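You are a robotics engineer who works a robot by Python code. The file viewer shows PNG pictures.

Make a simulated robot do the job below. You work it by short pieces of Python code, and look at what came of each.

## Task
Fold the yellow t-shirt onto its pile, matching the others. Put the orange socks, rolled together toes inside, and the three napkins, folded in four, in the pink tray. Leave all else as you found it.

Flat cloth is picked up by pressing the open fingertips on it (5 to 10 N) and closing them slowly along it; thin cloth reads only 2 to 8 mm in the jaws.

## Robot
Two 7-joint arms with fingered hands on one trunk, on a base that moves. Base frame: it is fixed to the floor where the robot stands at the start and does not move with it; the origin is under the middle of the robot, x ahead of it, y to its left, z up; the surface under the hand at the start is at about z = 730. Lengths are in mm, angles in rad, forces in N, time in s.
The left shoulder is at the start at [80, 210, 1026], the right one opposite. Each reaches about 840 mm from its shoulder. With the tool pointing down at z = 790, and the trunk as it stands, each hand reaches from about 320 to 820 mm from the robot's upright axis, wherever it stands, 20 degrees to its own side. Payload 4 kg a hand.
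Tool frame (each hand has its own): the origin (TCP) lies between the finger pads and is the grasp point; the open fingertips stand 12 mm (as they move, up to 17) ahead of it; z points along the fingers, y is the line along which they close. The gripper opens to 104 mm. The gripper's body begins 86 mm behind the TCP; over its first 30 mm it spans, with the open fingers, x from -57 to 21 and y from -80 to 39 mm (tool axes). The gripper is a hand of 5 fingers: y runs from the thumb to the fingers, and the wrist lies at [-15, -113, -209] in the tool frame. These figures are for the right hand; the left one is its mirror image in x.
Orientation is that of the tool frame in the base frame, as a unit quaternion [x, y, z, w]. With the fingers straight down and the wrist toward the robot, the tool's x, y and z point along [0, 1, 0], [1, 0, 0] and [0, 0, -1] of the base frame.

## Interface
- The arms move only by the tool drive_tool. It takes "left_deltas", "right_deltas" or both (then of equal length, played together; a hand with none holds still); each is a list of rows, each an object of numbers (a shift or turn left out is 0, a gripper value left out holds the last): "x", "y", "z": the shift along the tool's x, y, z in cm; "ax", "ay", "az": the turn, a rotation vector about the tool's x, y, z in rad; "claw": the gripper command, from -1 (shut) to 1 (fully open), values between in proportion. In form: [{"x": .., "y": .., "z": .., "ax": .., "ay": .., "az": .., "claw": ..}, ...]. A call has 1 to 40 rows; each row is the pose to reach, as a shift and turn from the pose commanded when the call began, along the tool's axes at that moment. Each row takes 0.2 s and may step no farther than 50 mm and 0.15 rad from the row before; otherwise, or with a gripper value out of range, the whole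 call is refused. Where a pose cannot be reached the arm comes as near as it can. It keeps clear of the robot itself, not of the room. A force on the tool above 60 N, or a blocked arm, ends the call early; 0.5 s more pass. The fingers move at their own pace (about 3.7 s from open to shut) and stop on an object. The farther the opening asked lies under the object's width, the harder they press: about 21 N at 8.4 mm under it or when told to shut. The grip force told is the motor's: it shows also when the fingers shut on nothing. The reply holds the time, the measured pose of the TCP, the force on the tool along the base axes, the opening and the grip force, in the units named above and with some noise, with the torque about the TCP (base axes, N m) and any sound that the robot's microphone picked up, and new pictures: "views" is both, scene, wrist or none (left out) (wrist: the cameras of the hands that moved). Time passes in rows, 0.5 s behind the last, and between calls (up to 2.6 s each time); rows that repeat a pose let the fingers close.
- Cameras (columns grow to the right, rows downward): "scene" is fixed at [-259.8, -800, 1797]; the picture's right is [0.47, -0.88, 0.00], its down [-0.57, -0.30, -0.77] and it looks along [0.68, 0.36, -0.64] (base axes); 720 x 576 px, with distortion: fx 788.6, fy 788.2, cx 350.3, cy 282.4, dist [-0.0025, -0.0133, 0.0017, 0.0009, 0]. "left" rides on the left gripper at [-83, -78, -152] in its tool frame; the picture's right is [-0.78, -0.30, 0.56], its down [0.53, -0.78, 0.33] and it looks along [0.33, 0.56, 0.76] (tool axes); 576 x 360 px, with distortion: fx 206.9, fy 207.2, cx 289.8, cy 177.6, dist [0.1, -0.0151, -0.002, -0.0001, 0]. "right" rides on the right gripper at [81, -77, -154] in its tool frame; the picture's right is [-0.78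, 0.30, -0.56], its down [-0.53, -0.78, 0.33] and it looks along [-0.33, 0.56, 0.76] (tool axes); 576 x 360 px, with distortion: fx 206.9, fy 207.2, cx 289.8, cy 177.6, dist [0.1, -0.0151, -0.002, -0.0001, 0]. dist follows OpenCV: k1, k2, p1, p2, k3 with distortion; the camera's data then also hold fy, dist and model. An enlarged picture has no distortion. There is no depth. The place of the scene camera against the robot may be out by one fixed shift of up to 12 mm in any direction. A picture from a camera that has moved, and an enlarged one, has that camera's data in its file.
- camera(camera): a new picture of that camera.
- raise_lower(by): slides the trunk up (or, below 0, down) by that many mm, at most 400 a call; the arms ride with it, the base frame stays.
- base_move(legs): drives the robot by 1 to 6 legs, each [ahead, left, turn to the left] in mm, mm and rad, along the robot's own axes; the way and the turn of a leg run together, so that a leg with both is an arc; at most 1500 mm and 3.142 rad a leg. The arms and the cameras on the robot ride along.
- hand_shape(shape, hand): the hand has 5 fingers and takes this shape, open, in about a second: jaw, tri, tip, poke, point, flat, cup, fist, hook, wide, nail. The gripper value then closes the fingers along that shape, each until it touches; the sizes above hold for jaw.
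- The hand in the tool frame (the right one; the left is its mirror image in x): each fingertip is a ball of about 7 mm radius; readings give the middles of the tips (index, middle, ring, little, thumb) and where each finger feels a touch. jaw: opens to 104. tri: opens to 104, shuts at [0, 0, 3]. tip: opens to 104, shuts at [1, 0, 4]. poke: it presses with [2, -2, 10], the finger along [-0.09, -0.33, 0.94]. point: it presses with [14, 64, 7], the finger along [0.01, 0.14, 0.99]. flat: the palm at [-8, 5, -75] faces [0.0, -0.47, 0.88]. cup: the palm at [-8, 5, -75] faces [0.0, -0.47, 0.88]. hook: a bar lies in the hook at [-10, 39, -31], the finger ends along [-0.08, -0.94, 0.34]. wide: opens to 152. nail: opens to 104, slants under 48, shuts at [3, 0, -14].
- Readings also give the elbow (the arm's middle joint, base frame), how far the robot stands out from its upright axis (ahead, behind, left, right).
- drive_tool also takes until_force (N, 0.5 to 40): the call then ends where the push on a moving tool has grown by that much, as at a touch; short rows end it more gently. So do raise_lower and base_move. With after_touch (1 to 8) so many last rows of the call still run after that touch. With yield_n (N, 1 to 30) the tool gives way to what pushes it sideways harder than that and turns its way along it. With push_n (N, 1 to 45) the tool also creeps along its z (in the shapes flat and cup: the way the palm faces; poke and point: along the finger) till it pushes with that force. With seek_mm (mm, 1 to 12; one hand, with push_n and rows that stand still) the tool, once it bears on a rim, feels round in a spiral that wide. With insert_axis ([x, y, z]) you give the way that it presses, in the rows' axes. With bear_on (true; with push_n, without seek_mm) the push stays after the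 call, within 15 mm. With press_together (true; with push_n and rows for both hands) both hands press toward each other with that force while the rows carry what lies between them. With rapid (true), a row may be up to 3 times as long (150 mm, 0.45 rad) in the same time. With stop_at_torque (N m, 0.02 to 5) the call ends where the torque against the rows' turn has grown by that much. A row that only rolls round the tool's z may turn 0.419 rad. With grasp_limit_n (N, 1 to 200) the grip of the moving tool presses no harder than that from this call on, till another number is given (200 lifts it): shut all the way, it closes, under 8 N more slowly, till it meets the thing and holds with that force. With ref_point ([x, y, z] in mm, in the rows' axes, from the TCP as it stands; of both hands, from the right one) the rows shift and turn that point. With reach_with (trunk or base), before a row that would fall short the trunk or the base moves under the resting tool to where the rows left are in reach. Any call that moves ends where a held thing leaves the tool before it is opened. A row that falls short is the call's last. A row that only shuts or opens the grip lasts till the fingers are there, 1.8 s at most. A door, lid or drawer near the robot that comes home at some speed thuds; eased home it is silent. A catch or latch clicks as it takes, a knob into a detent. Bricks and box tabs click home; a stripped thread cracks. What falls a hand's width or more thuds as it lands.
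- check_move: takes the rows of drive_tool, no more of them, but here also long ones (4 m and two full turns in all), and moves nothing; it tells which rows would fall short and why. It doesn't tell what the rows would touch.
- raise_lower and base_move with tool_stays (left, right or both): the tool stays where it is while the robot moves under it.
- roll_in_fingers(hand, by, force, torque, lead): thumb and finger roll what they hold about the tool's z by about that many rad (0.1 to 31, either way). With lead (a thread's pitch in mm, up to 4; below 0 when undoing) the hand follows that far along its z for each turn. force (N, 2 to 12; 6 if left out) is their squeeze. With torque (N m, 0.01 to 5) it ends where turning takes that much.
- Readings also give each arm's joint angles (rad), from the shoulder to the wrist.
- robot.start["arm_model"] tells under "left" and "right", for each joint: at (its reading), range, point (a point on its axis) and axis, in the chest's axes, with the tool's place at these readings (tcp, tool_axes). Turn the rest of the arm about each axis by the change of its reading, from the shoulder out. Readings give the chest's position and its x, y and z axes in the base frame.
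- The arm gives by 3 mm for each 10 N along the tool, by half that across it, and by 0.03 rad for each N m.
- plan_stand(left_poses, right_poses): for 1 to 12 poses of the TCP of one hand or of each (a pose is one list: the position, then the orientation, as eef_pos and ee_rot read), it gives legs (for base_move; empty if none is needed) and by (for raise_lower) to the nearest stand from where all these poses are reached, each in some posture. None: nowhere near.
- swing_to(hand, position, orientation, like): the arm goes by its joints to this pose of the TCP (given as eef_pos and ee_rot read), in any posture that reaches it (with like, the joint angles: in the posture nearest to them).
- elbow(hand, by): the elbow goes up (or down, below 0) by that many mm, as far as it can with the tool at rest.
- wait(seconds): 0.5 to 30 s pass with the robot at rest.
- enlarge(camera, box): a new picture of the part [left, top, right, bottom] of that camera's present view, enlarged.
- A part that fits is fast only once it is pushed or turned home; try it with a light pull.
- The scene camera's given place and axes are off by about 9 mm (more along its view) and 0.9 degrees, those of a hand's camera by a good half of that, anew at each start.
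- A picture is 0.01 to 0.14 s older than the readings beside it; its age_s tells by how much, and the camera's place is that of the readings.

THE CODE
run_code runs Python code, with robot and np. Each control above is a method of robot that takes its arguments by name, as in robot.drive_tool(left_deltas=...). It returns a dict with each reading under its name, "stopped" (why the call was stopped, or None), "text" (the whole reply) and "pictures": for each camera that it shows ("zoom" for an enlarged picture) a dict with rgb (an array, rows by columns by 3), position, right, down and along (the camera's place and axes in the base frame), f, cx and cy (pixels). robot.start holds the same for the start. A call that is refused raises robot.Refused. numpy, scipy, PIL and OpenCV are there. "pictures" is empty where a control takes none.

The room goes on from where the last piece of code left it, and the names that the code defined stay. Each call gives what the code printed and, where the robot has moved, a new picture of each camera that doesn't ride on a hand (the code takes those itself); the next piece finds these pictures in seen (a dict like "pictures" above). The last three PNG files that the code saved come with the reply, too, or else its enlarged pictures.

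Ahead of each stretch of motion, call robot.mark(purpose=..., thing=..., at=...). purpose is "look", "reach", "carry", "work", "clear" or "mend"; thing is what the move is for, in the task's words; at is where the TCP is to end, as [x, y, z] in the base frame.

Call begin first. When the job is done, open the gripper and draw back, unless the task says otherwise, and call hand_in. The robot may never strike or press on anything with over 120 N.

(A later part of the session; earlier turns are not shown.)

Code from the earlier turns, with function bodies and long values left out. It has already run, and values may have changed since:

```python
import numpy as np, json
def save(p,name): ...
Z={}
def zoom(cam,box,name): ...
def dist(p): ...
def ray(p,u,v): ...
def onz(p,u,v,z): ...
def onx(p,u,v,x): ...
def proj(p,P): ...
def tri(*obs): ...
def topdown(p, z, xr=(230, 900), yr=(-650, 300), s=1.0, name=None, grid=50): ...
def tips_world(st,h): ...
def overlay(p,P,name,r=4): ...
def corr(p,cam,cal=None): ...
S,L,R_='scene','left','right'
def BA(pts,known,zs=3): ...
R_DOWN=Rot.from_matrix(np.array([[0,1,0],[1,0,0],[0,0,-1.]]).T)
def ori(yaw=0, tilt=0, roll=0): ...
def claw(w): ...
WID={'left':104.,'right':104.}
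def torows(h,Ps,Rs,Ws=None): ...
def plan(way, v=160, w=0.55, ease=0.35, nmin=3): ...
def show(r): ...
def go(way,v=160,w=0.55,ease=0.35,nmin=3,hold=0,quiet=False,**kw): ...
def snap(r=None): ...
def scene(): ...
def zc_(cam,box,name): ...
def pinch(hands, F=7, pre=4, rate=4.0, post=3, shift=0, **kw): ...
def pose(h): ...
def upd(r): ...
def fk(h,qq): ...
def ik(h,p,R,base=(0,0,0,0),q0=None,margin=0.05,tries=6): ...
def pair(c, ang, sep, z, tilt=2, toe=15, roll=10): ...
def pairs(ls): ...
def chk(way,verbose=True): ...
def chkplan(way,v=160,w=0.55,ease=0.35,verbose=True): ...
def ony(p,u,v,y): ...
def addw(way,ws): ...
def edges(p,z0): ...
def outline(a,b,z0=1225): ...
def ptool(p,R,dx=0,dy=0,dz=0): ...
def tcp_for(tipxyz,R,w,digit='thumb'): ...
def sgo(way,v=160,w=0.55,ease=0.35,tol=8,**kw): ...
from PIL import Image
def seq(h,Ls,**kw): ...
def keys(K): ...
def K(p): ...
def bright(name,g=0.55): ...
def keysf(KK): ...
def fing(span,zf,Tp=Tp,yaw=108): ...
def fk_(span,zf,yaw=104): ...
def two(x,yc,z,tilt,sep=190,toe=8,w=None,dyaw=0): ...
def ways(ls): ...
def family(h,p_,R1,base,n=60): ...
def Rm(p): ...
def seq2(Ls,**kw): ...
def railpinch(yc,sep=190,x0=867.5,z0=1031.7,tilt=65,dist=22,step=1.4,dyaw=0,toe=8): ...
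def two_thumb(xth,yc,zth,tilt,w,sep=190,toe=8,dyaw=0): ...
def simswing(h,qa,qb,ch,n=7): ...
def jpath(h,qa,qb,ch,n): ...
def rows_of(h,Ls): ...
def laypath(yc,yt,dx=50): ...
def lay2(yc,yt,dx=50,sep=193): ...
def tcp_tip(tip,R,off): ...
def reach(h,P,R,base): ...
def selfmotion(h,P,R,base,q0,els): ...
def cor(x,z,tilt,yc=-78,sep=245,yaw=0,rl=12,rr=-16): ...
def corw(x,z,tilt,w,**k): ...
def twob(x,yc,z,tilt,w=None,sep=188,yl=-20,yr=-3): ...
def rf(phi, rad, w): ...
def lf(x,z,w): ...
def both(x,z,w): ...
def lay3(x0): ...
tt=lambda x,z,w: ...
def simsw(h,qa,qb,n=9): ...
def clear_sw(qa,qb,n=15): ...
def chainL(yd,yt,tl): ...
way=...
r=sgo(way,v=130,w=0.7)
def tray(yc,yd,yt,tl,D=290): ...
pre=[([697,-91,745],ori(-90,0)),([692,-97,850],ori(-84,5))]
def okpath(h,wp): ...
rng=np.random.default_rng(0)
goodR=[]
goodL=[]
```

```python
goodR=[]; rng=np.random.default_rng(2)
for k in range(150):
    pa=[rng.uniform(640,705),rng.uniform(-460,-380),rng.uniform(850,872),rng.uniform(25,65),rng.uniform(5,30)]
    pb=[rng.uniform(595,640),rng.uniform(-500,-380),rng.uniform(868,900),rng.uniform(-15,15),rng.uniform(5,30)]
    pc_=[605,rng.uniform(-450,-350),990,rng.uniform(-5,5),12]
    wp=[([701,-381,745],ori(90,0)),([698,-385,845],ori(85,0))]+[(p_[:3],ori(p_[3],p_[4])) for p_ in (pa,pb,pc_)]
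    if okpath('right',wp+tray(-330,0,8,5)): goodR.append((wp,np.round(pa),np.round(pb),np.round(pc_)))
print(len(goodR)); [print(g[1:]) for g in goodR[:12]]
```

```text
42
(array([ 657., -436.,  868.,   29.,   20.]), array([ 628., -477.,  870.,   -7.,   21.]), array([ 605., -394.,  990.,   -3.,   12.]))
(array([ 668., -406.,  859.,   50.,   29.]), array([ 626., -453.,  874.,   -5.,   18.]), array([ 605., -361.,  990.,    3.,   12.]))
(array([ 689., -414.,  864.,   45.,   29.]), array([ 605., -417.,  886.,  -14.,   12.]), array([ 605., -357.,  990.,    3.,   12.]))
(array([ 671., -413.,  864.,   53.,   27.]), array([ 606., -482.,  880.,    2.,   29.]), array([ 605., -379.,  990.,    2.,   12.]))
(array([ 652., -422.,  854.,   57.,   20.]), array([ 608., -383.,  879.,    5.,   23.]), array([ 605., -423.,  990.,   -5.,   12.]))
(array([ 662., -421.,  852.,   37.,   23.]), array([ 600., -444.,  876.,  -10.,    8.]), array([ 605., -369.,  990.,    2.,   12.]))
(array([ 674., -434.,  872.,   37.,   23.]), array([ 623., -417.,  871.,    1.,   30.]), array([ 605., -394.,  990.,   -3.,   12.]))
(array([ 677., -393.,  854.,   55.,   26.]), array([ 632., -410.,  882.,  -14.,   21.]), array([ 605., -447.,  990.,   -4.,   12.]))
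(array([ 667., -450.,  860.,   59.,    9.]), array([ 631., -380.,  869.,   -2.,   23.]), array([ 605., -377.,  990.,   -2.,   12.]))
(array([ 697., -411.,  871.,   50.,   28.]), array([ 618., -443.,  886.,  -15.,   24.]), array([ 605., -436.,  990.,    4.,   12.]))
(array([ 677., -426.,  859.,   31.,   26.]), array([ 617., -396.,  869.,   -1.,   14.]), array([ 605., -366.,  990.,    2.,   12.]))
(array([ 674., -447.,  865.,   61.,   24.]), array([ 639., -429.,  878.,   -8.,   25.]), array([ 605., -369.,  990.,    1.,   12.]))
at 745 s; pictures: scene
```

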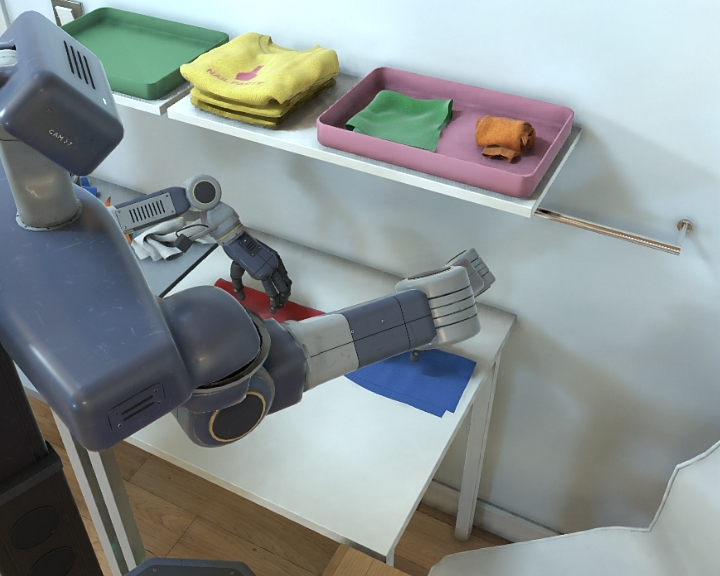

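```python
r=sgo({'left':[([694,-91,747],ori(-90,0.5),62)],'right':[([700,-381,747],ori(90,0.5),62)]},v=70)
robot.mark(purpose="work",thing="red and blue napkins",at=[700,-381,742])
WID['left']=WID['right']=62.
r=pinch(['left','right'],F=8,pre=3,rate=4.2,post=2)
print('\n'.join(l for l in r['text'].split('\n') if 'fingertips' in l))
snap(); zc_(R_,[150,100,400,340],'z2.png'); zc_(L,[176,100,426,340],'z1.png')
```

```text
t=746.2 stopped=None
 left p=[693.8, -90.5, 747.3] F=[0.0, -1.0, -0.6] w=61.4 f=0.0 elbow=[453.0, 190.0, 954.0]
 right p=[699.6, -380.5, 746.9] F=[0.7, 0.1, -0.7] w=62.3 f=0.1 elbow=[456.0, -536.0, 1109.0]
t=753.0 stopped=None
 left p=[694.1, -92.2, 740.9] F=[0.7, -1.9, 9.0] w=11.7 f=20.4 elbow=[453.0, 187.0, 951.0]
 right p=[700.1, -381.1, 742.3] F=[-0.3, 0.6, 7.2] w=8.4 f=21.1 elbow=[457.0, -533.0, 1103.0]
left_fingertips: [[-5.2, 12.0, 3.1], [10.9, 13.5, 2.3], [28.6, 10.5, 0.7], [42.2, 11.9, -12.0], [-1.0, -1.4, -0.1]]
right_fingertips: [[6.2, 11.8, 3.6], [-10.8, 10.6, 2.9], [-28.2, 6.9, 0.0], [-42.2, 9.2, -11.6], [-0.1, -2.8, 0.4]]
at 753 s; pictures: scene, r.png, z2.png, z1.png
```

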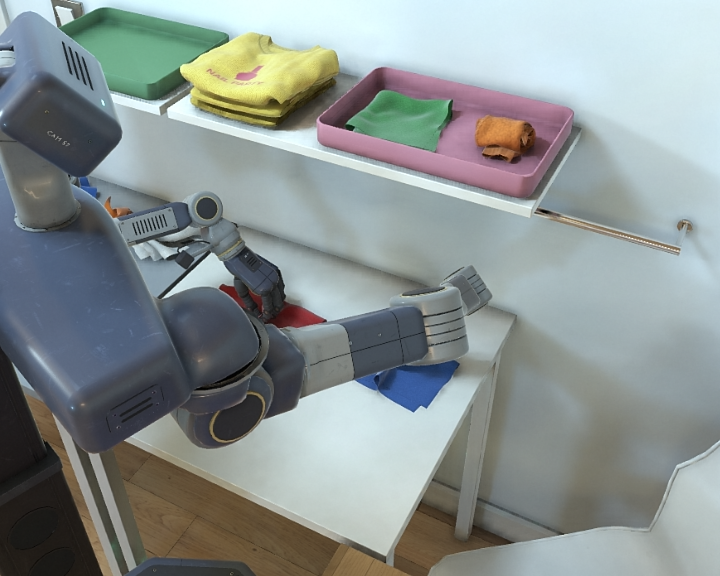

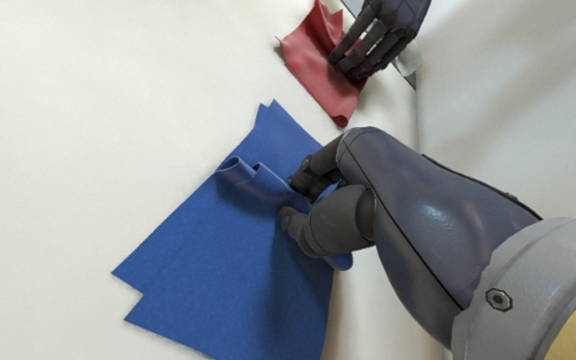

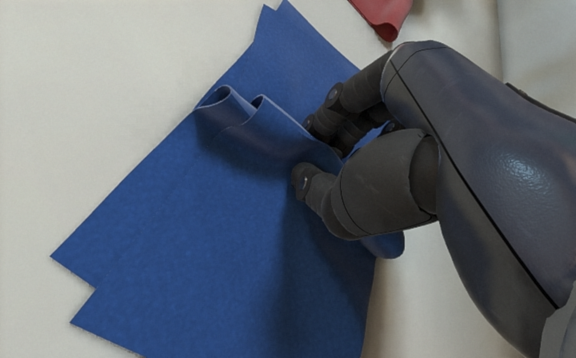

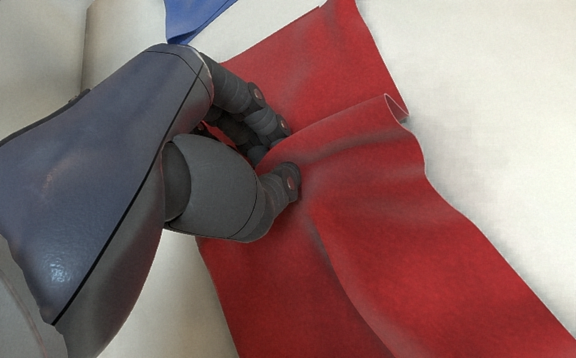

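```python
robot.mark(purpose="carry",thing="red and blue napkins",at=[605,-410,990])
r=sgo({'left':[([694,-92,790],ori(-89,0)),([693,-95,852],ori(-82,2))],'right':[([700,-381,790],ori(89,0)),([697,-385,852],ori(84,2))]},v=100)
print(r['left_joint angles'],r['right_joint angles'])
snap()
def rows_for(way,h,v=130,w=0.6):
    out=plan(way,v,w,0.35); P,Rs,W=out[h]; return list(P),list(Rs)
def exact_ok(way,h,tail,v=130,w=0.6):
    P,Rs=rows_for(way,h,v,w)
    if len(P)+len(tail)>40: return None
    rr=robot.check_move(**{h+'_deltas':torows(h,np.array(P+[np.array(t[0],float) for t in tail]),Rs+[t[1] for t in tail])}); return 'every row is in reach' in rr['text']
rng=np.random.default_rng(3); good=[]
for k in range(25):
    pa=[rng.uniform(655,680),rng.uniform(-430,-405),rng.uniform(866,874),rng.uniform(38,52),rng.uniform(22,29)]
    pb=[rng.uniform(605,625),rng.uniform(-450,-410),rng.uniform(880,895),rng.uniform(-6,4),rng.uniform(16,24)]
    way={'right':[(pa[:3],ori(pa[3],pa[4])),(pb[:3],ori(pb[3],pb[4])),([600,-410,1005],ori(0,12))],
         'left':[([665,-120,868],ori(-48,11)),([612,-150,890],ori(-10,14)),([603,-165,1005],ori(-6,15))]}
    a=exact_ok(way,'right',tray(-330,0,8,5)); b=exact_ok(way,'left',[([603,-250,1005],ori(-3,13))]+tray(-328,0,12,6))
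    print(a,b,end=' | ')
    if a and b: good.append(way)
print(len(good))
```

```text
t=755.0 stopped=None
 left p=[693.2, -95.5, 852.3] F=[0.1, -0.7, -1.0] w=8.8 f=20.9 elbow=[470.0, 218.0, 993.0]
 right p=[696.8, -384.4, 851.7] F=[-0.8, 1.0, -2.4] w=4.8 f=21.5 elbow=[433.0, -577.0, 1186.0]
[-1.827, -0.97, 1.698, 1.721, 1.456, -1.279, -0.796] [0.267, 1.607, -2.135, 0.916, -0.419, 1.061, 1.527]
True True | True True | True True | False True | False True | True True | True True | True True | True True | True True | True True | True True | True True | True True | True True | True True | True True | True True | True True | True True | True True | True True | True True | True True | True True | 23
at 756 s; pictures: scene, l.png, r.png
```

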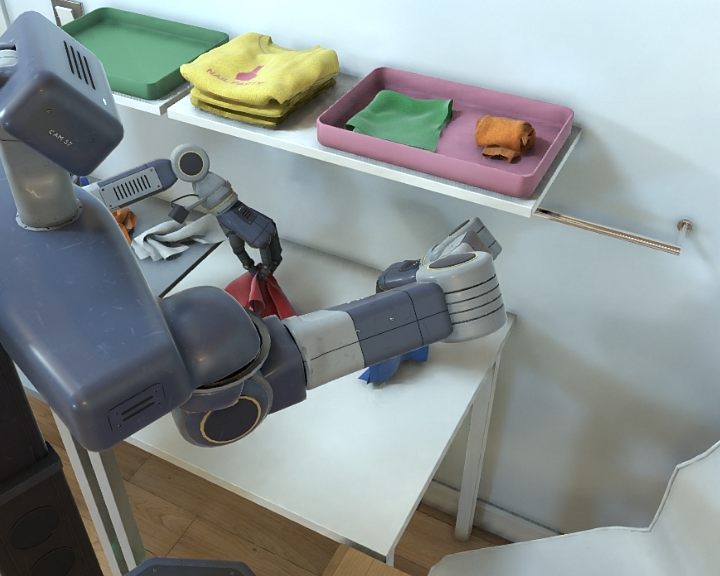

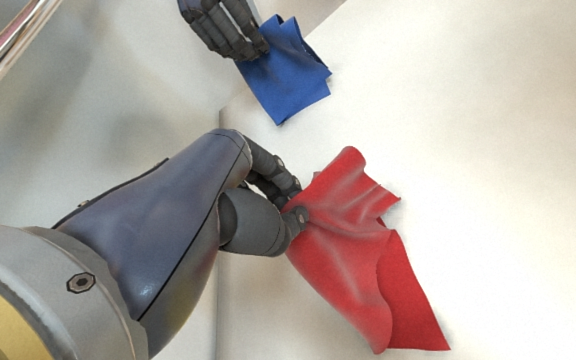

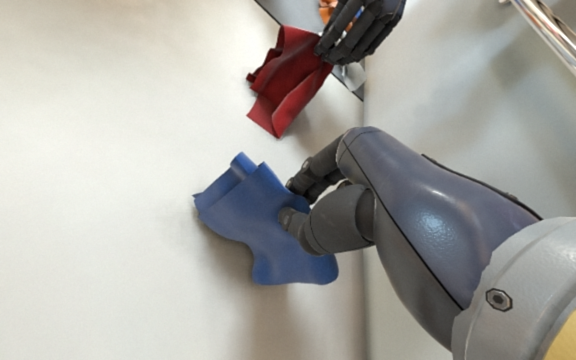

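```python
zc_(L,[260,130,470,360],'z1.png'); bright('z1.png',1.3); zc_(R_,[225,10,355,150],'z2.png'); bright('z2.png',2.0); zc_(S,[205,240,325,340],'z3.png'); bright('z3.png',1.3)
print([onz(Z['left'],450,350,z).round() for z in (731,760)], [onz(Z['left'],377,353,z).round() for z in (731,760,790)])
```

```text
[array([641.,  17., 731.]), array([638.,  12., 760.])] [array([704.,  16., 731.]), array([694.,  11., 760.]), array([683.,   6., 790.])]
at 756 s; pictures: z1.png, z2.png, z3.png
```

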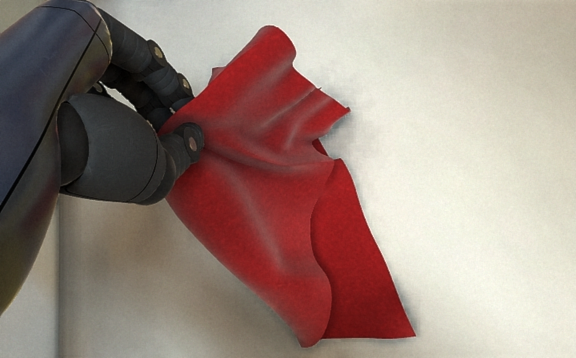

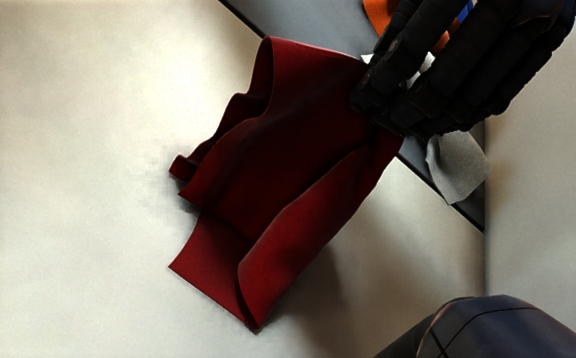

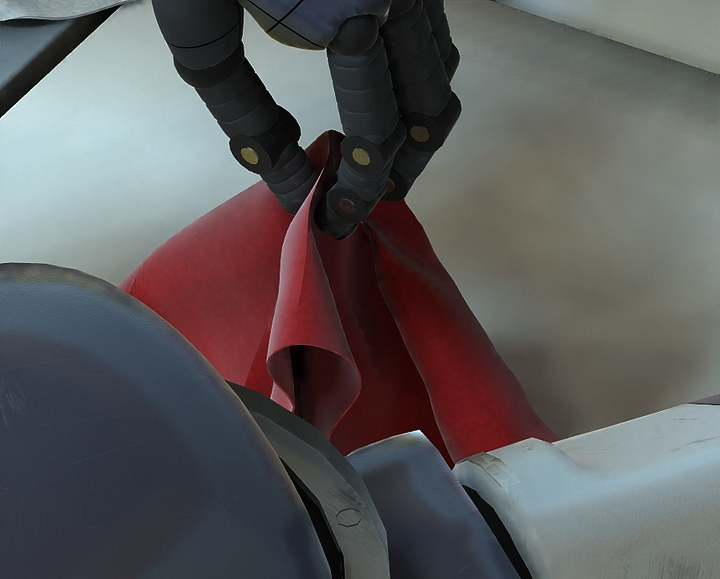

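```python
robot.mark(purpose="mend",thing="red napkin",at=[700,-92,785])
r=sgo({'left':[([698,-93,820],ori(-87,0)),([702,-92,785],ori(-90,0))]},v=50)
snap(); zc_(L,[230,100,480,360],'z1.png'); bright('z1.png',1.3); zc_(R_,[225,10,385,160],'z2.png'); bright('z2.png',1.8); zc_(S,[205,250,335,360],'z3.png'); bright('z3.png',1.3)
```

```text
left hand would fall short: row 7, 8, 9 (row 7: joint 1 at its end (1 is at the shoulder); short by 9.0 mm and 0.017 rad; another posture of the arm reaches the last pose; with reach_with the robot looks for a place from which the rows are in reach)
Traceback (most recent call last):
  File "code336", line 2, in <module>
    r=sgo({'left':[([698,-93,820],ori(-87,0)),([702,-92,785],ori(-90,0))]},v=50)
  File "code90", line 3, in sgo
    if not chkplan(way,v,w,ease): raise RuntimeError('not in reach')
                                  ^^^^^^^^^^^^^^^^^^^^^^^^^^^^^^^^^^
RuntimeError: not in reach
at 756 s; pictures: scene
```

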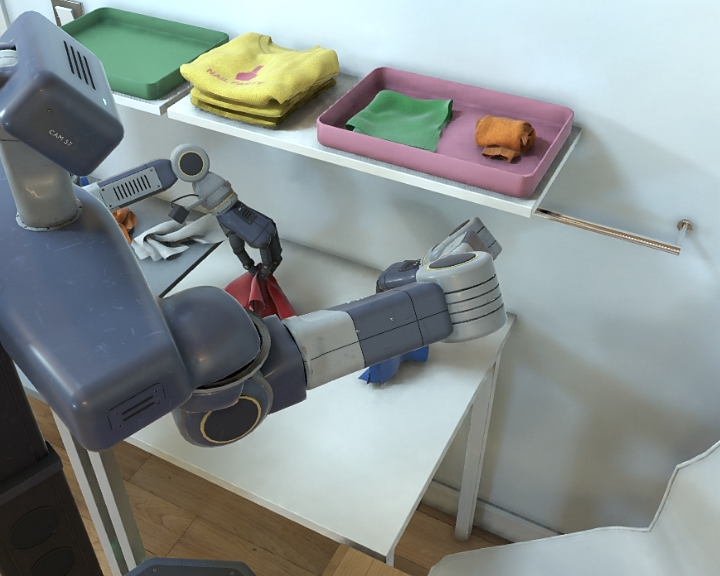

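```python
print(pose('left'),pose('right'))
```

```text
(array([693.2, -95.5, 852.3]), Rotation.from_matrix(array([[ 0.99,  0.13, -0.  ],
                            [ 0.13, -0.99, -0.02],
                            [-0.01,  0.02, -1.  ]]))) (array([ 696.8, -384.4,  851.7]), Rotation.from_matrix(array([[-0.99,  0.11,  0.  ],
                            [ 0.11,  0.99,  0.03],
                            [-0.  ,  0.03, -1.  ]])))
at 756 s; pictures: none, as the robot has not moved
```

```python
snap(); 
p=zoom(S,[360,200,600,392],'z.png')
```

```text
at 756 s; pictures: l.png, r.png, z.png
```

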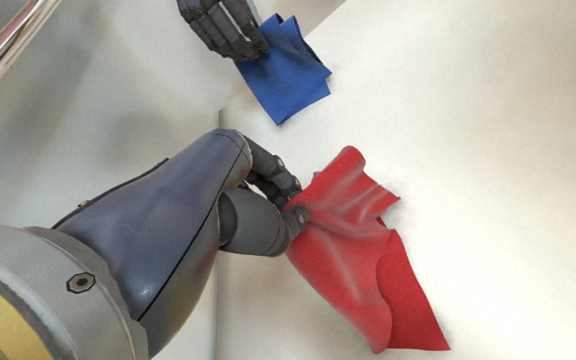

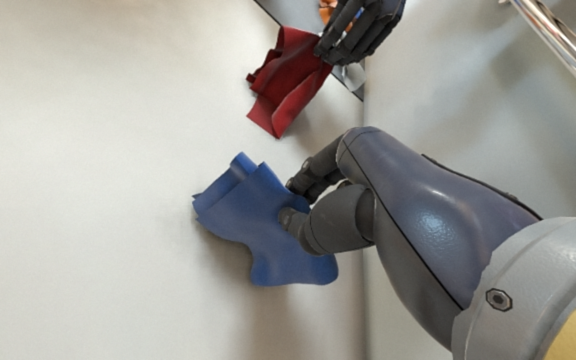

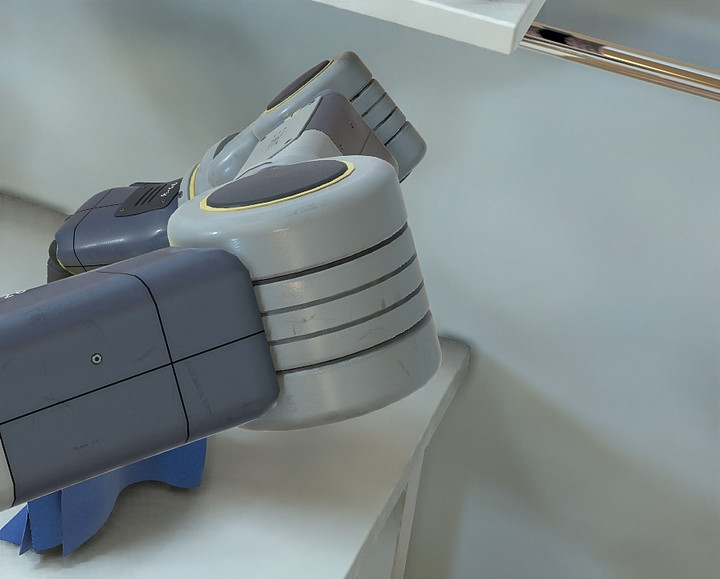

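```python
zc_('left',[250,120,500,360],'a.png'); zc_('right',[220,0,370,150],'b.png'); sc=scene() if False else None
p=robot.camera(camera=S)['pictures'][S]; save(p,'s.png')
```

```text
at 756 s; pictures: a.png, b.png, s.png
```

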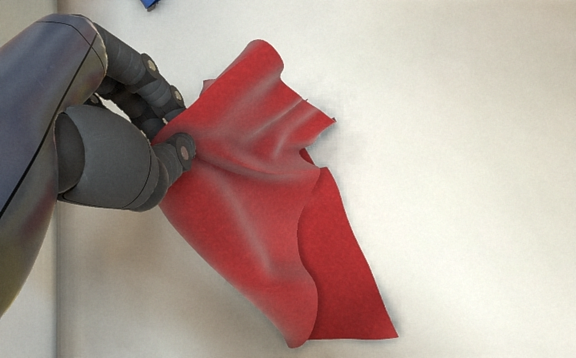

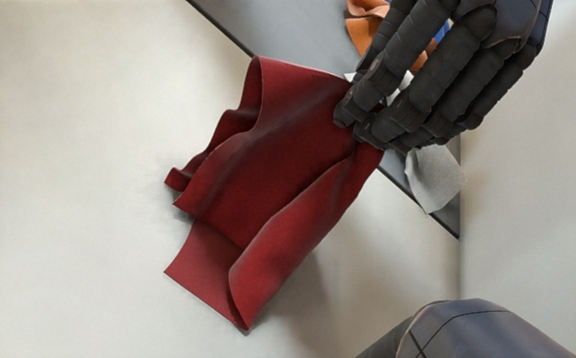

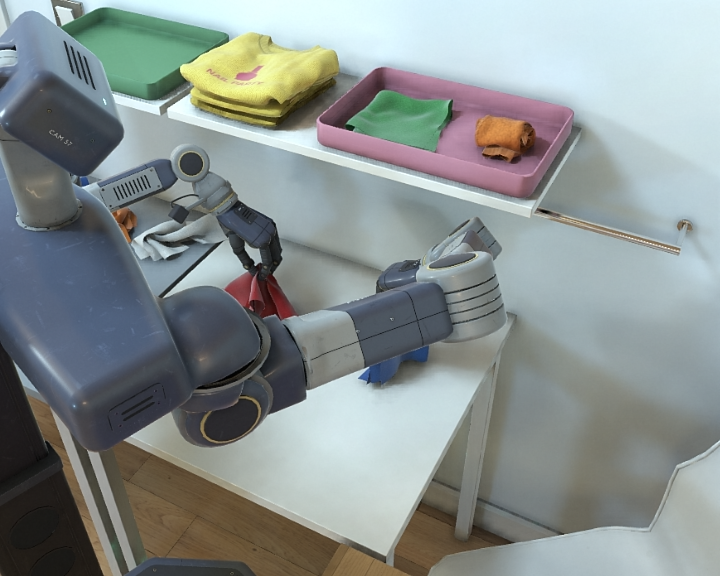

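```python
for cand in [([694,-94,788],ori(-84,1)),([694,-94,788],ori(-82,2)),([692,-94,788],ori(-80,2))]:
    way={'left':[cand]}
    print(cand[0], chkplan(way,70,0.5))
```

```text
[694, -94, 788] True
[694, -94, 788] True
[692, -94, 788] True
at 756 s; pictures: scene
```

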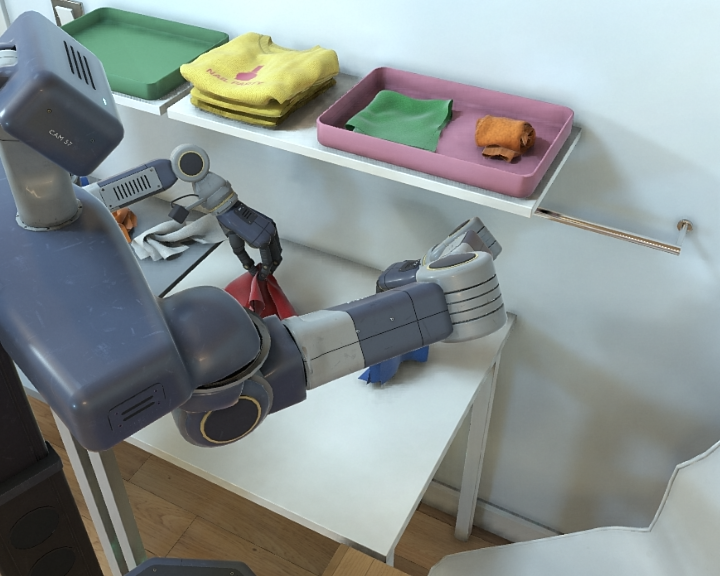

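```python
robot.mark(purpose='mend',thing='red napkin',at=[695,-94,785])
r=sgo({'left':[([695,-94,785],ori(-84,1))]},v=70,w=0.5)
snap(); zc_('left',[230,100,530,360],'a.png'); zc_('right',[200,0,380,170],'b.png')
```

```text
t=757.7 stopped=None
 left p=[695.3, -93.6, 784.5] F=[0.9, -1.8, -1.3] w=8.8 f=21.1 elbow=[455.0, 205.0, 969.0]
 right p=[696.8, -383.9, 851.8] F=[-0.9, 0.9, -2.2] w=4.8 f=21.3 elbow=[434.0, -577.0, 1186.0]
at 758 s; pictures: scene, r.png, a.png, b.png
```

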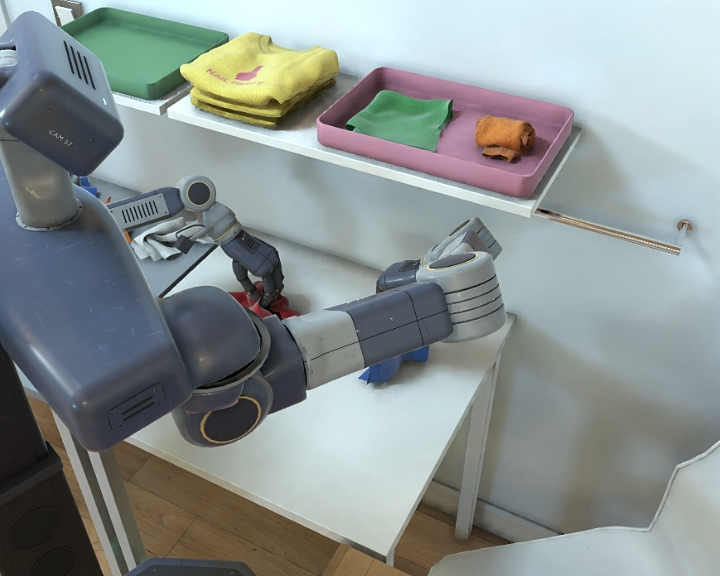

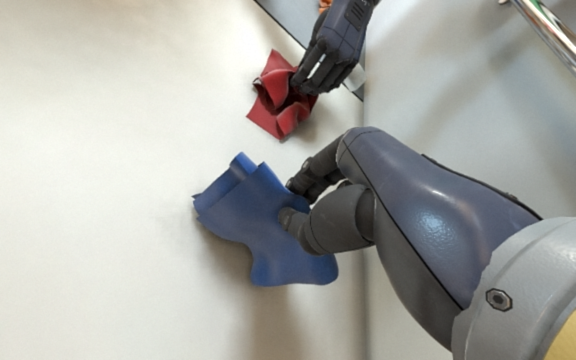

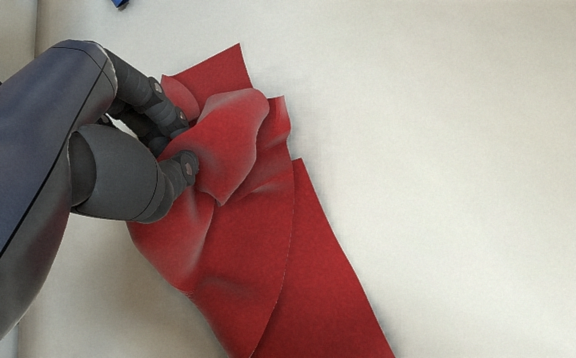

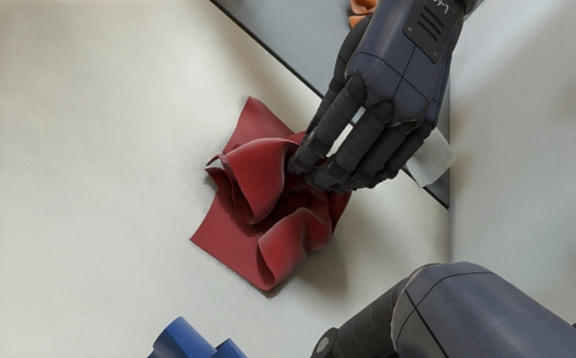

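```python
pl=zc_('left',[200,90,560,360],'a.png')
pr=zc_('right',[235,35,345,145],'b.png')
im1=topdown(Z['left'],733,xr=(580,820),yr=(-260,80),s=2.0,grid=20)
im2=topdown(pr,733,xr=(580,820),yr=(-260,80),s=2.0,grid=20)
Image.fromarray(np.vstack([im1,im2])).save('t.png')
```

```text
at 758 s; pictures: a.png, b.png, t.png
```

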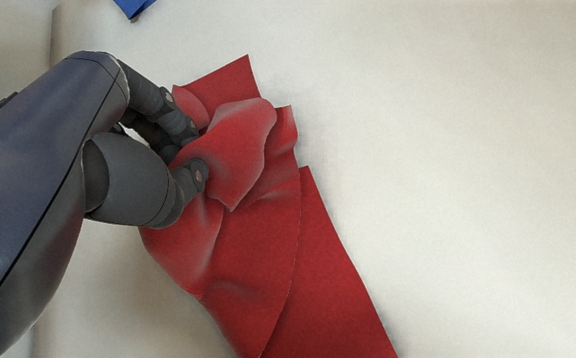

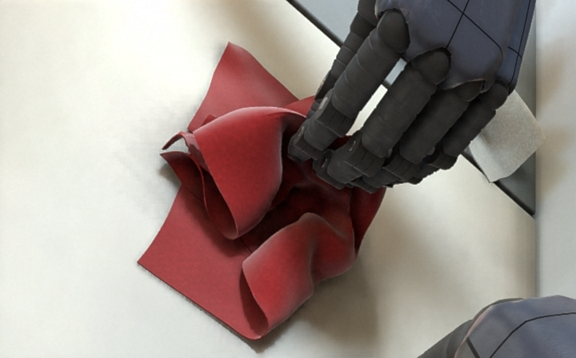

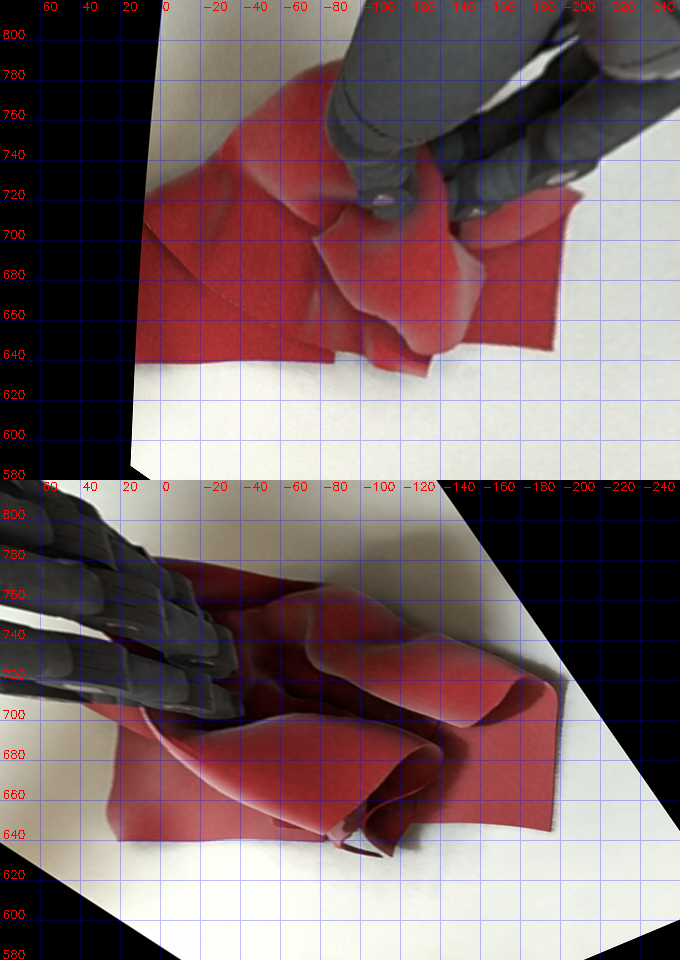

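```python
def eul(Rr):
    # inverse of ori for printing
    M=(Rr*R_DOWN.inv()).as_euler('ZYX',degrees=True); return np.round([M[0],-M[1],-M[2]],1)
res=[]
for gi,g in enumerate(good[:12]):
    wr=g['right']
    wl=[([682,-92,858],ori(-62,8)),([615,-80,890],ori(-15,14)),([585,-55,1015],ori(-6,15))]
    way={'right':wr,'left':wl}
    okl=exact_ok(way,'left',[])
    out=[]
    for yt,tl in ((12,12),(12,20),(15,25),(8,8),(20,30)):
        out.append(exact_ok(way,'right',tray(-335,0,yt,tl)))
    print(gi,[ (np.round(p_[0]).tolist(),eul(p_[1]).tolist()) for p_ in wr],okl,out)
print(len(good))
```

```text
0 [([657.0, -424.0, 872.0], [46.2, 22.7, -0.0]), ([614.0, -431.0, 882.0], [1.3, 16.9, 0.0]), ([600, -410, 1005], [0.0, 12.0, -0.0])] False [True, True, True, True, True]
1 [([665.0, -417.0, 869.0], [46.2, 27.2, -0.0]), ([624.0, -439.0, 890.0], [1.0, 18.3, -0.0]), ([600, -410, 1005], [0.0, 12.0, -0.0])] False [True, True, True, True, True]
2 [([655.0, -406.0, 868.0], [42.4, 28.2, 0.0]), ([617.0, -431.0, 892.0], [-5.7, 21.7, -0.0]), ([600, -410, 1005], [0.0, 12.0, -0.0])] False [True, True, True, True, True]
3 [([667.0, -426.0, 872.0], [42.1, 28.1, 0.0]), ([611.0, -428.0, 886.0], [0.1, 17.6, 0.0]), ([600, -410, 1005], [0.0, 12.0, -0.0])] False [True, True, True, True, True]
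4 [([660.0, -411.0, 872.0], [45.9, 28.4, 0.0]), ([609.0, -416.0, 883.0], [3.6, 21.0, -0.0]), ([600, -410, 1005], [0.0, 12.0, -0.0])] False [True, True, True, True, True]
5 [([670.0, -406.0, 872.0], [49.1, 22.4, -0.0]), ([612.0, -447.0, 883.0], [-3.9, 22.9, -0.0]), ([600, -410, 1005], [0.0, 12.0, -0.0])] False [True, True, True, True, True]
6 [([658.0, -423.0, 870.0], [49.9, 28.8, -0.0]), ([619.0, -441.0, 888.0], [1.1, 16.4, 0.0]), ([600, -410, 1005], [0.0, 12.0, -0.0])] False [True, True, True, True, True]
7 [([672.0, -421.0, 871.0], [47.4, 26.7, 0.0]), ([615.0, -428.0, 883.0], [-1.0, 17.0, -0.0]), ([600, -410, 1005], [0.0, 12.0, -0.0])] False [True, True, True, True, True]
8 [([667.0, -417.0, 872.0], [43.5, 22.1, -0.0]), ([616.0, -442.0, 891.0], [-2.1, 19.0, 0.0]), ([600, -410, 1005], [0.0, 12.0, -0.0])] False [False, False, False, False, False]
9 [([678.0, -420.0, 869.0], [42.9, 25.4, 0.0]), ([607.0, -428.0, 894.0], [-0.4, 22.0, -0.0]), ([600, -410, 1005], [0.0, 12.0, -0.0])] False [True, True, True, True, True]
10 [([679.0, -409.0, 872.0], [49.4, 27.7, 0.0]), ([610.0, -431.0, 885.0], [-3.4, 20.6, 0.0]), ([600, -410, 1005], [0.0, 12.0, -0.0])] False [True, True, True, True, True]
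11 [([663.0, -415.0, 871.0], [39.5, 25.1, -0.0]), ([613.0, -422.0, 881.0], [-4.3, 20.1, 0.0]), ([600, -410, 1005], [0.0, 12.0, -0.0])] False [True, True, True, True, True]
23
at 758 s; pictures: scene
```

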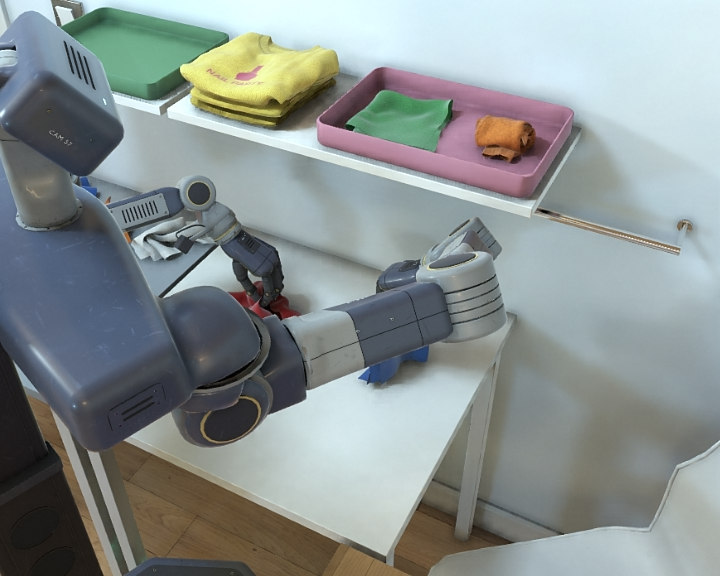

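```python
wr=good[3]['right']
way={'right':wr,'left':[([682,-92,858],ori(-62,8)),([615,-80,890],ori(-15,14)),([585,-55,1015],ori(-6,15))]}
chkplan(way,130,0.6)
for end in [([600,-60,1005],ori(-6,15)),([600,-80,1005],ori(-15,20)),([600,-60,990],ori(-25,20)),([600,-100,1005],ori(-10,15)),([605,-40,980],ori(-30,25)),([600,-60,960],ori(-20,20)),([610,-60,1005],ori(-30,25)),([600,-60,940],ori(-20,15))]:
    way={'right':wr,'left':[([682,-92,858],ori(-62,8)),([625,-85,885],ori(-35,14)),end]}
    print(end[0],eul(end[1]),exact_ok(way,'left',[]))
```

```text
left hand would fall short: row 16, 17, 18, 19, 20, 21 (row 16: the arm would meet the robot's body; short by 4.0 mm and 0.017 rad; the last pose is in reach with the trunk moved by -100.0 mm; with reach_with the robot looks for a place from which the rows are in reach)
[600, -60, 1005] [-6. 15.  0.] False
[600, -80, 1005] [-15.  20.  -0.] False
[600, -60, 990] [-25.  20.   0.] False
[600, -100, 1005] [-10.  15.  -0.] False
[605, -40, 980] [-30.  25.  -0.] False
[600, -60, 960] [-20.  20.  -0.] False
[610, -60, 1005] [-30.  25.  -0.] False
[600, -60, 940] [-20.  15.  -0.] False
at 758 s; pictures: scene
```

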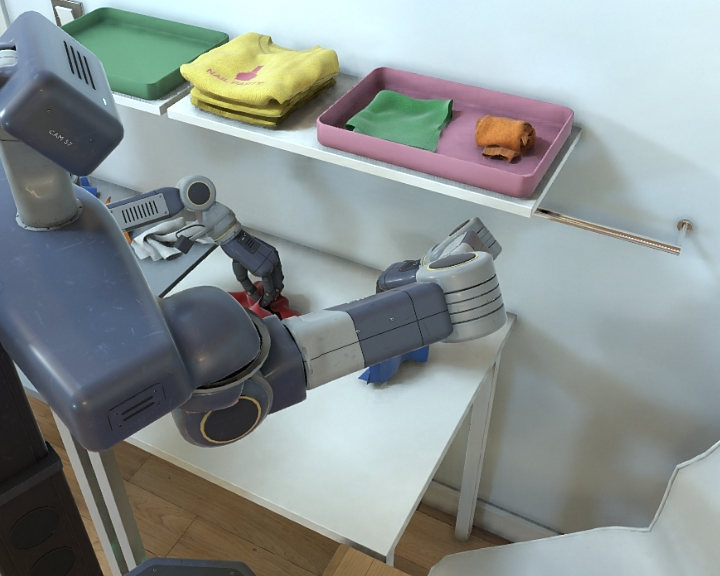

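```python
for end in [([590,-90,900],ori(-30,10)),([590,-90,900],ori(-50,10)),([590,-110,930],ori(-30,10)),([590,-120,960],ori(-30,10)),([590,-120,960],ori(-10,10)),([590,-120,1000],ori(-10,10)),([590,-130,1000],ori(-30,10)),([590,-100,930],ori(-10,5)),([590,-60,900],ori(-10,5)),([590,-60,900],ori(-50,5)),([590,-100,960],ori(-60,5)),([590,-100,960],ori(-40,0))]:
    y_=eul(end[1])[0]
    way={'right':wr,'left':[([682,-94,858],ori(-84+(y_+84)*0.35,5)),([625,(end[0][1]-94)/2,882],ori(-84+(y_+84)*0.75,10)),end]}
    print(end[0],eul(end[1]),exact_ok(way,'left',[]))
```

```text
[590, -90, 900] [-30.  10.  -0.] True
[590, -90, 900] [-50.  10.  -0.] True
[590, -110, 930] [-30.  10.  -0.] False
[590, -120, 960] [-30.  10.  -0.] False
[590, -120, 960] [-10.  10.  -0.] False
[590, -120, 1000] [-10.  10.  -0.] False
[590, -130, 1000] [-30.  10.  -0.] False
[590, -100, 930] [-10.   5.  -0.] False
[590, -60, 900] [-10.   5.  -0.] False
[590, -60, 900] [-50.   5.  -0.] True
[590, -100, 960] [-60.   5.  -0.] True
[590, -100, 960] [-40.  -0.  -0.] True
at 758 s; pictures: scene
```

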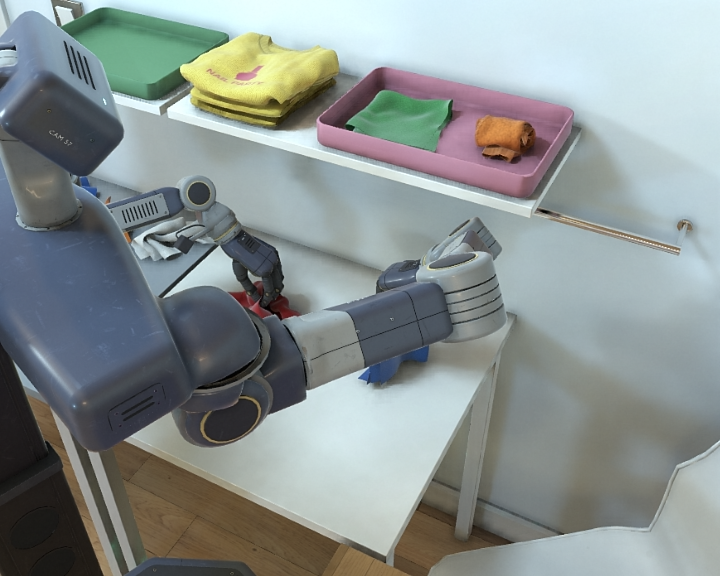

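```python
end=([590,-100,965],ori(-52,4))
way={'right':wr,'left':[([682,-94,858],ori(-73,4)),([622,-97,884],ori(-60,8)),end]}
print(exact_ok(way,'left',[]),exact_ok(way,'right',tray(-335,0,12,20)))
if exact_ok(way,'left',[]) and exact_ok(way,'right',tray(-335,0,12,20)):
    robot.mark(purpose='carry',thing='blue napkin',at=[600,-410,1005])
    r=sgo(way,v=130,w=0.6)
    print(r['right_joints'] if 'right_joints' in r else [k for k in r if 'joint' in k])
    snap()
```

```text
True True
t=763.0 stopped=None
 left p=[590.2, -100.5, 965.2] F=[0.0, -0.2, -2.1] w=8.8 f=21.0 elbow=[430.0, 231.0, 986.0]
 right p=[599.3, -410.3, 1005.7] F=[-0.7, 0.3, 0.4] w=4.6 f=20.8 elbow=[279.0, -674.0, 1218.0]
['left_joint angles', 'right_joint angles', "left joints allow a turn about the tool's z of", "right joints allow a turn about the tool's z of"]
at 763 s; pictures: scene, l.png, r.png
```

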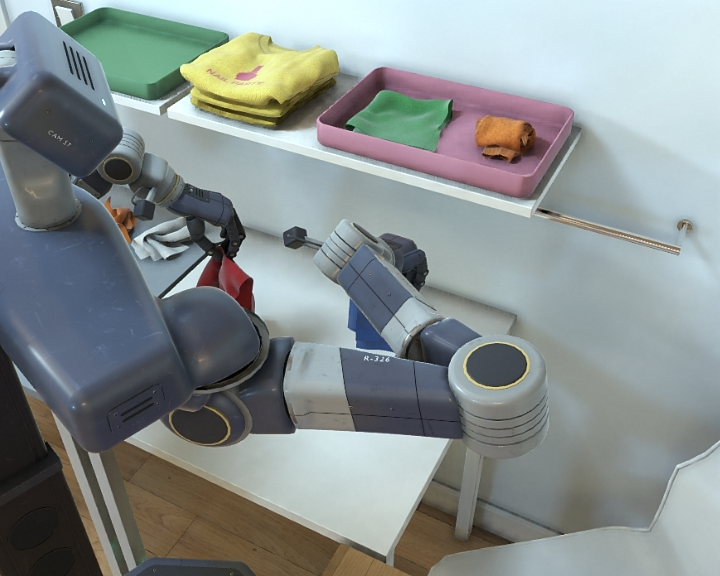

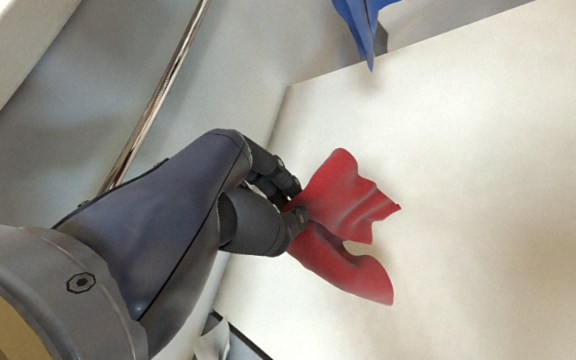

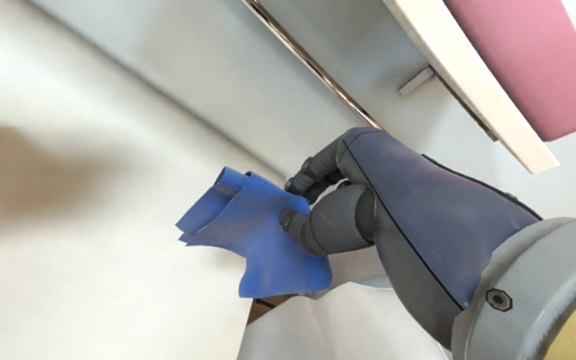

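```python
robot.mark(purpose='carry',thing='blue napkin',at=[600,-410,1295])
r=upd(robot.raise_lower(by=290)); show(r)
snap(); zs=zc_(S,[320,40,580,248],'a.png')
```

```text
t=767.1 stopped=None
 left p=[590.3, -100.4, 1254.9] F=[1.2, -0.3, -1.7] w=8.8 f=21.1 elbow=[430.0, 232.0, 1276.0]
 right p=[600.4, -410.6, 1294.2] F=[-2.8, 0.2, -1.9] w=4.6 f=21.1 elbow=[279.0, -675.0, 1507.0]
at 767 s; pictures: scene, l.png, r.png, a.png
```

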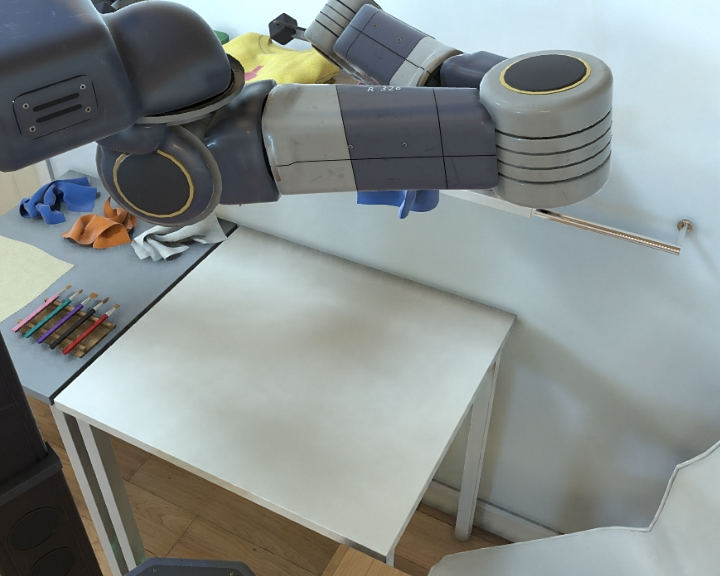

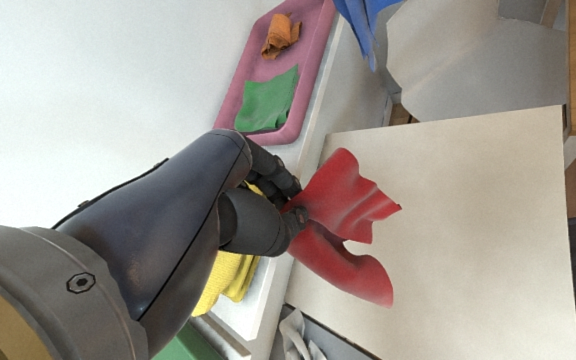

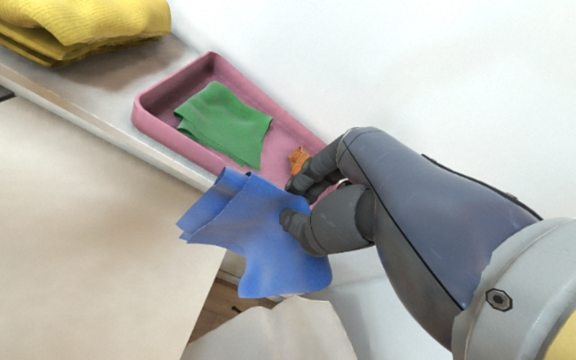

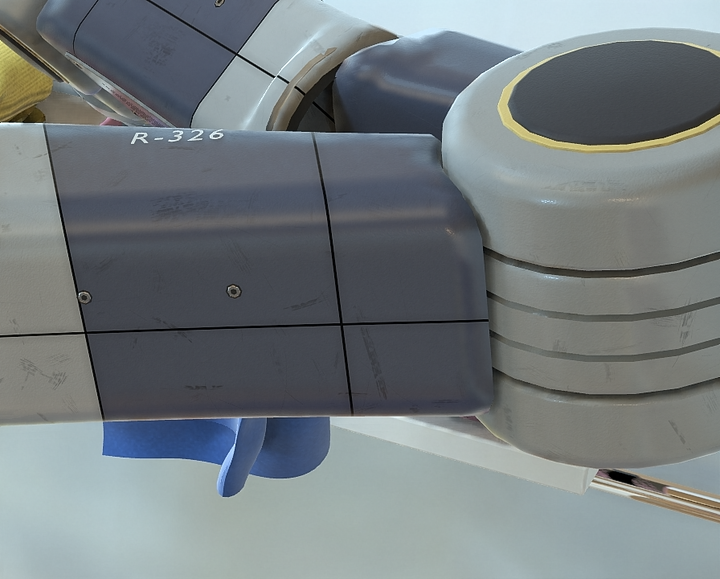

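```python
pr=Z['right']
for uv in [(177,224),(180,238),(187,245),(225,168),(250,172),(240,296),(330,285),(308,200),(246,258)]:
    print(uv,np.round(onx(pr,uv,597)))
g=zc_('right',[120,40,340,200],'a.png')
zc_('right',[160,150,360,310],'b.png')
topdown(g,1172,xr=(680,940),yr=(-590,-200),s=2,name='t.png',grid=20);
```

```text
Traceback (most recent call last):
  File "code349", line 3, in <module>
    print(uv,np.round(onx(pr,uv,597)))
                      ~~~^^^^^^^^^^^
TypeError: onx() missing 1 required positional argument: 'x'
at 767 s; pictures: none, as the robot has not moved
```

```python
for uv in [(177,224),(180,238),(187,245),(225,168),(250,172),(240,296),(330,285),(308,200),(246,258)]:
    print(uv,np.round(onx(pr,*uv,597)))
g=zc_('right',[120,40,340,200],'a.png')
zc_('right',[160,150,360,310],'b.png')
topdown(g,1172,xr=(680,940),yr=(-590,-200),s=2,name='t.png',grid=20);
```

```text
(177, 224) [ 597. -343. 1189.]
(180, 238) [ 597. -355. 1160.]
(187, 245) [ 597. -367. 1149.]
(225, 168) [ 597. -344. 1305.]
(250, 172) [ 597. -359. 1315.]
(240, 296) [ 597. -502. 1040.]
(330, 285) [ 597. -539. 1219.]
(308, 200) [ 597. -408. 1324.]
(246, 258) [ 597. -431. 1183.]
at 770 s; pictures: a.png, b.png, t.png
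```

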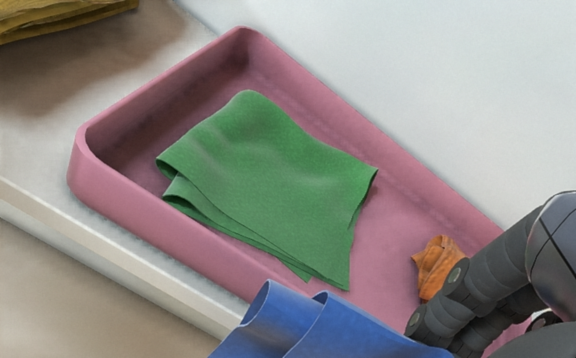

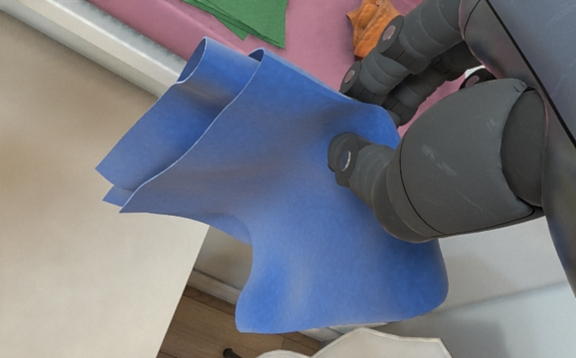

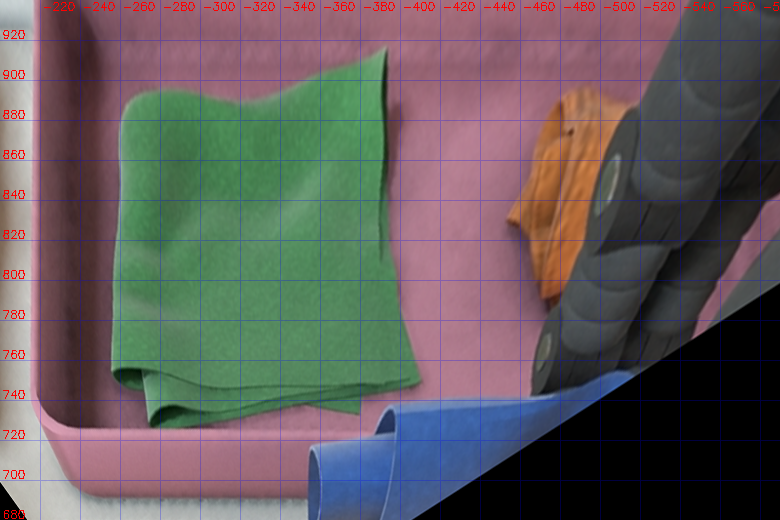

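```python
yc=-332
way={'right':[([655,yc-8,1295],ori(0,13)),([740,yc,1277],ori(0,16)),([800,yc,1250],ori(0,21)),([848,yc,1215],ori(0,24))]}
print(exact_ok(way,'right',[([875,yc,1235],ori(0,24)),([880,yc,1280],ori(0,20))],v=100))
robot.mark(purpose='carry',thing='blue napkin',at=[848,yc,1215])
r=sgo(way,v=100,w=0.5)
snap(); zc_('right',[120,120,400,330],'a.png'); zc_('left',[200,0,350,150],'b.png')
```

```text
True
t=773.7 stopped=None
 left p=[590.0, -99.6, 1255.4] F=[1.8, -2.2, 0.3] w=8.8 f=20.7 elbow=[428.0, 232.0, 1277.0]
 right p=[847.5, -330.9, 1215.4] F=[-0.3, -1.0, 0.1] w=4.8 f=21.1 elbow=[448.0, -555.0, 1422.0]
at 774 s; pictures: scene, r.png, a.png, b.png
```

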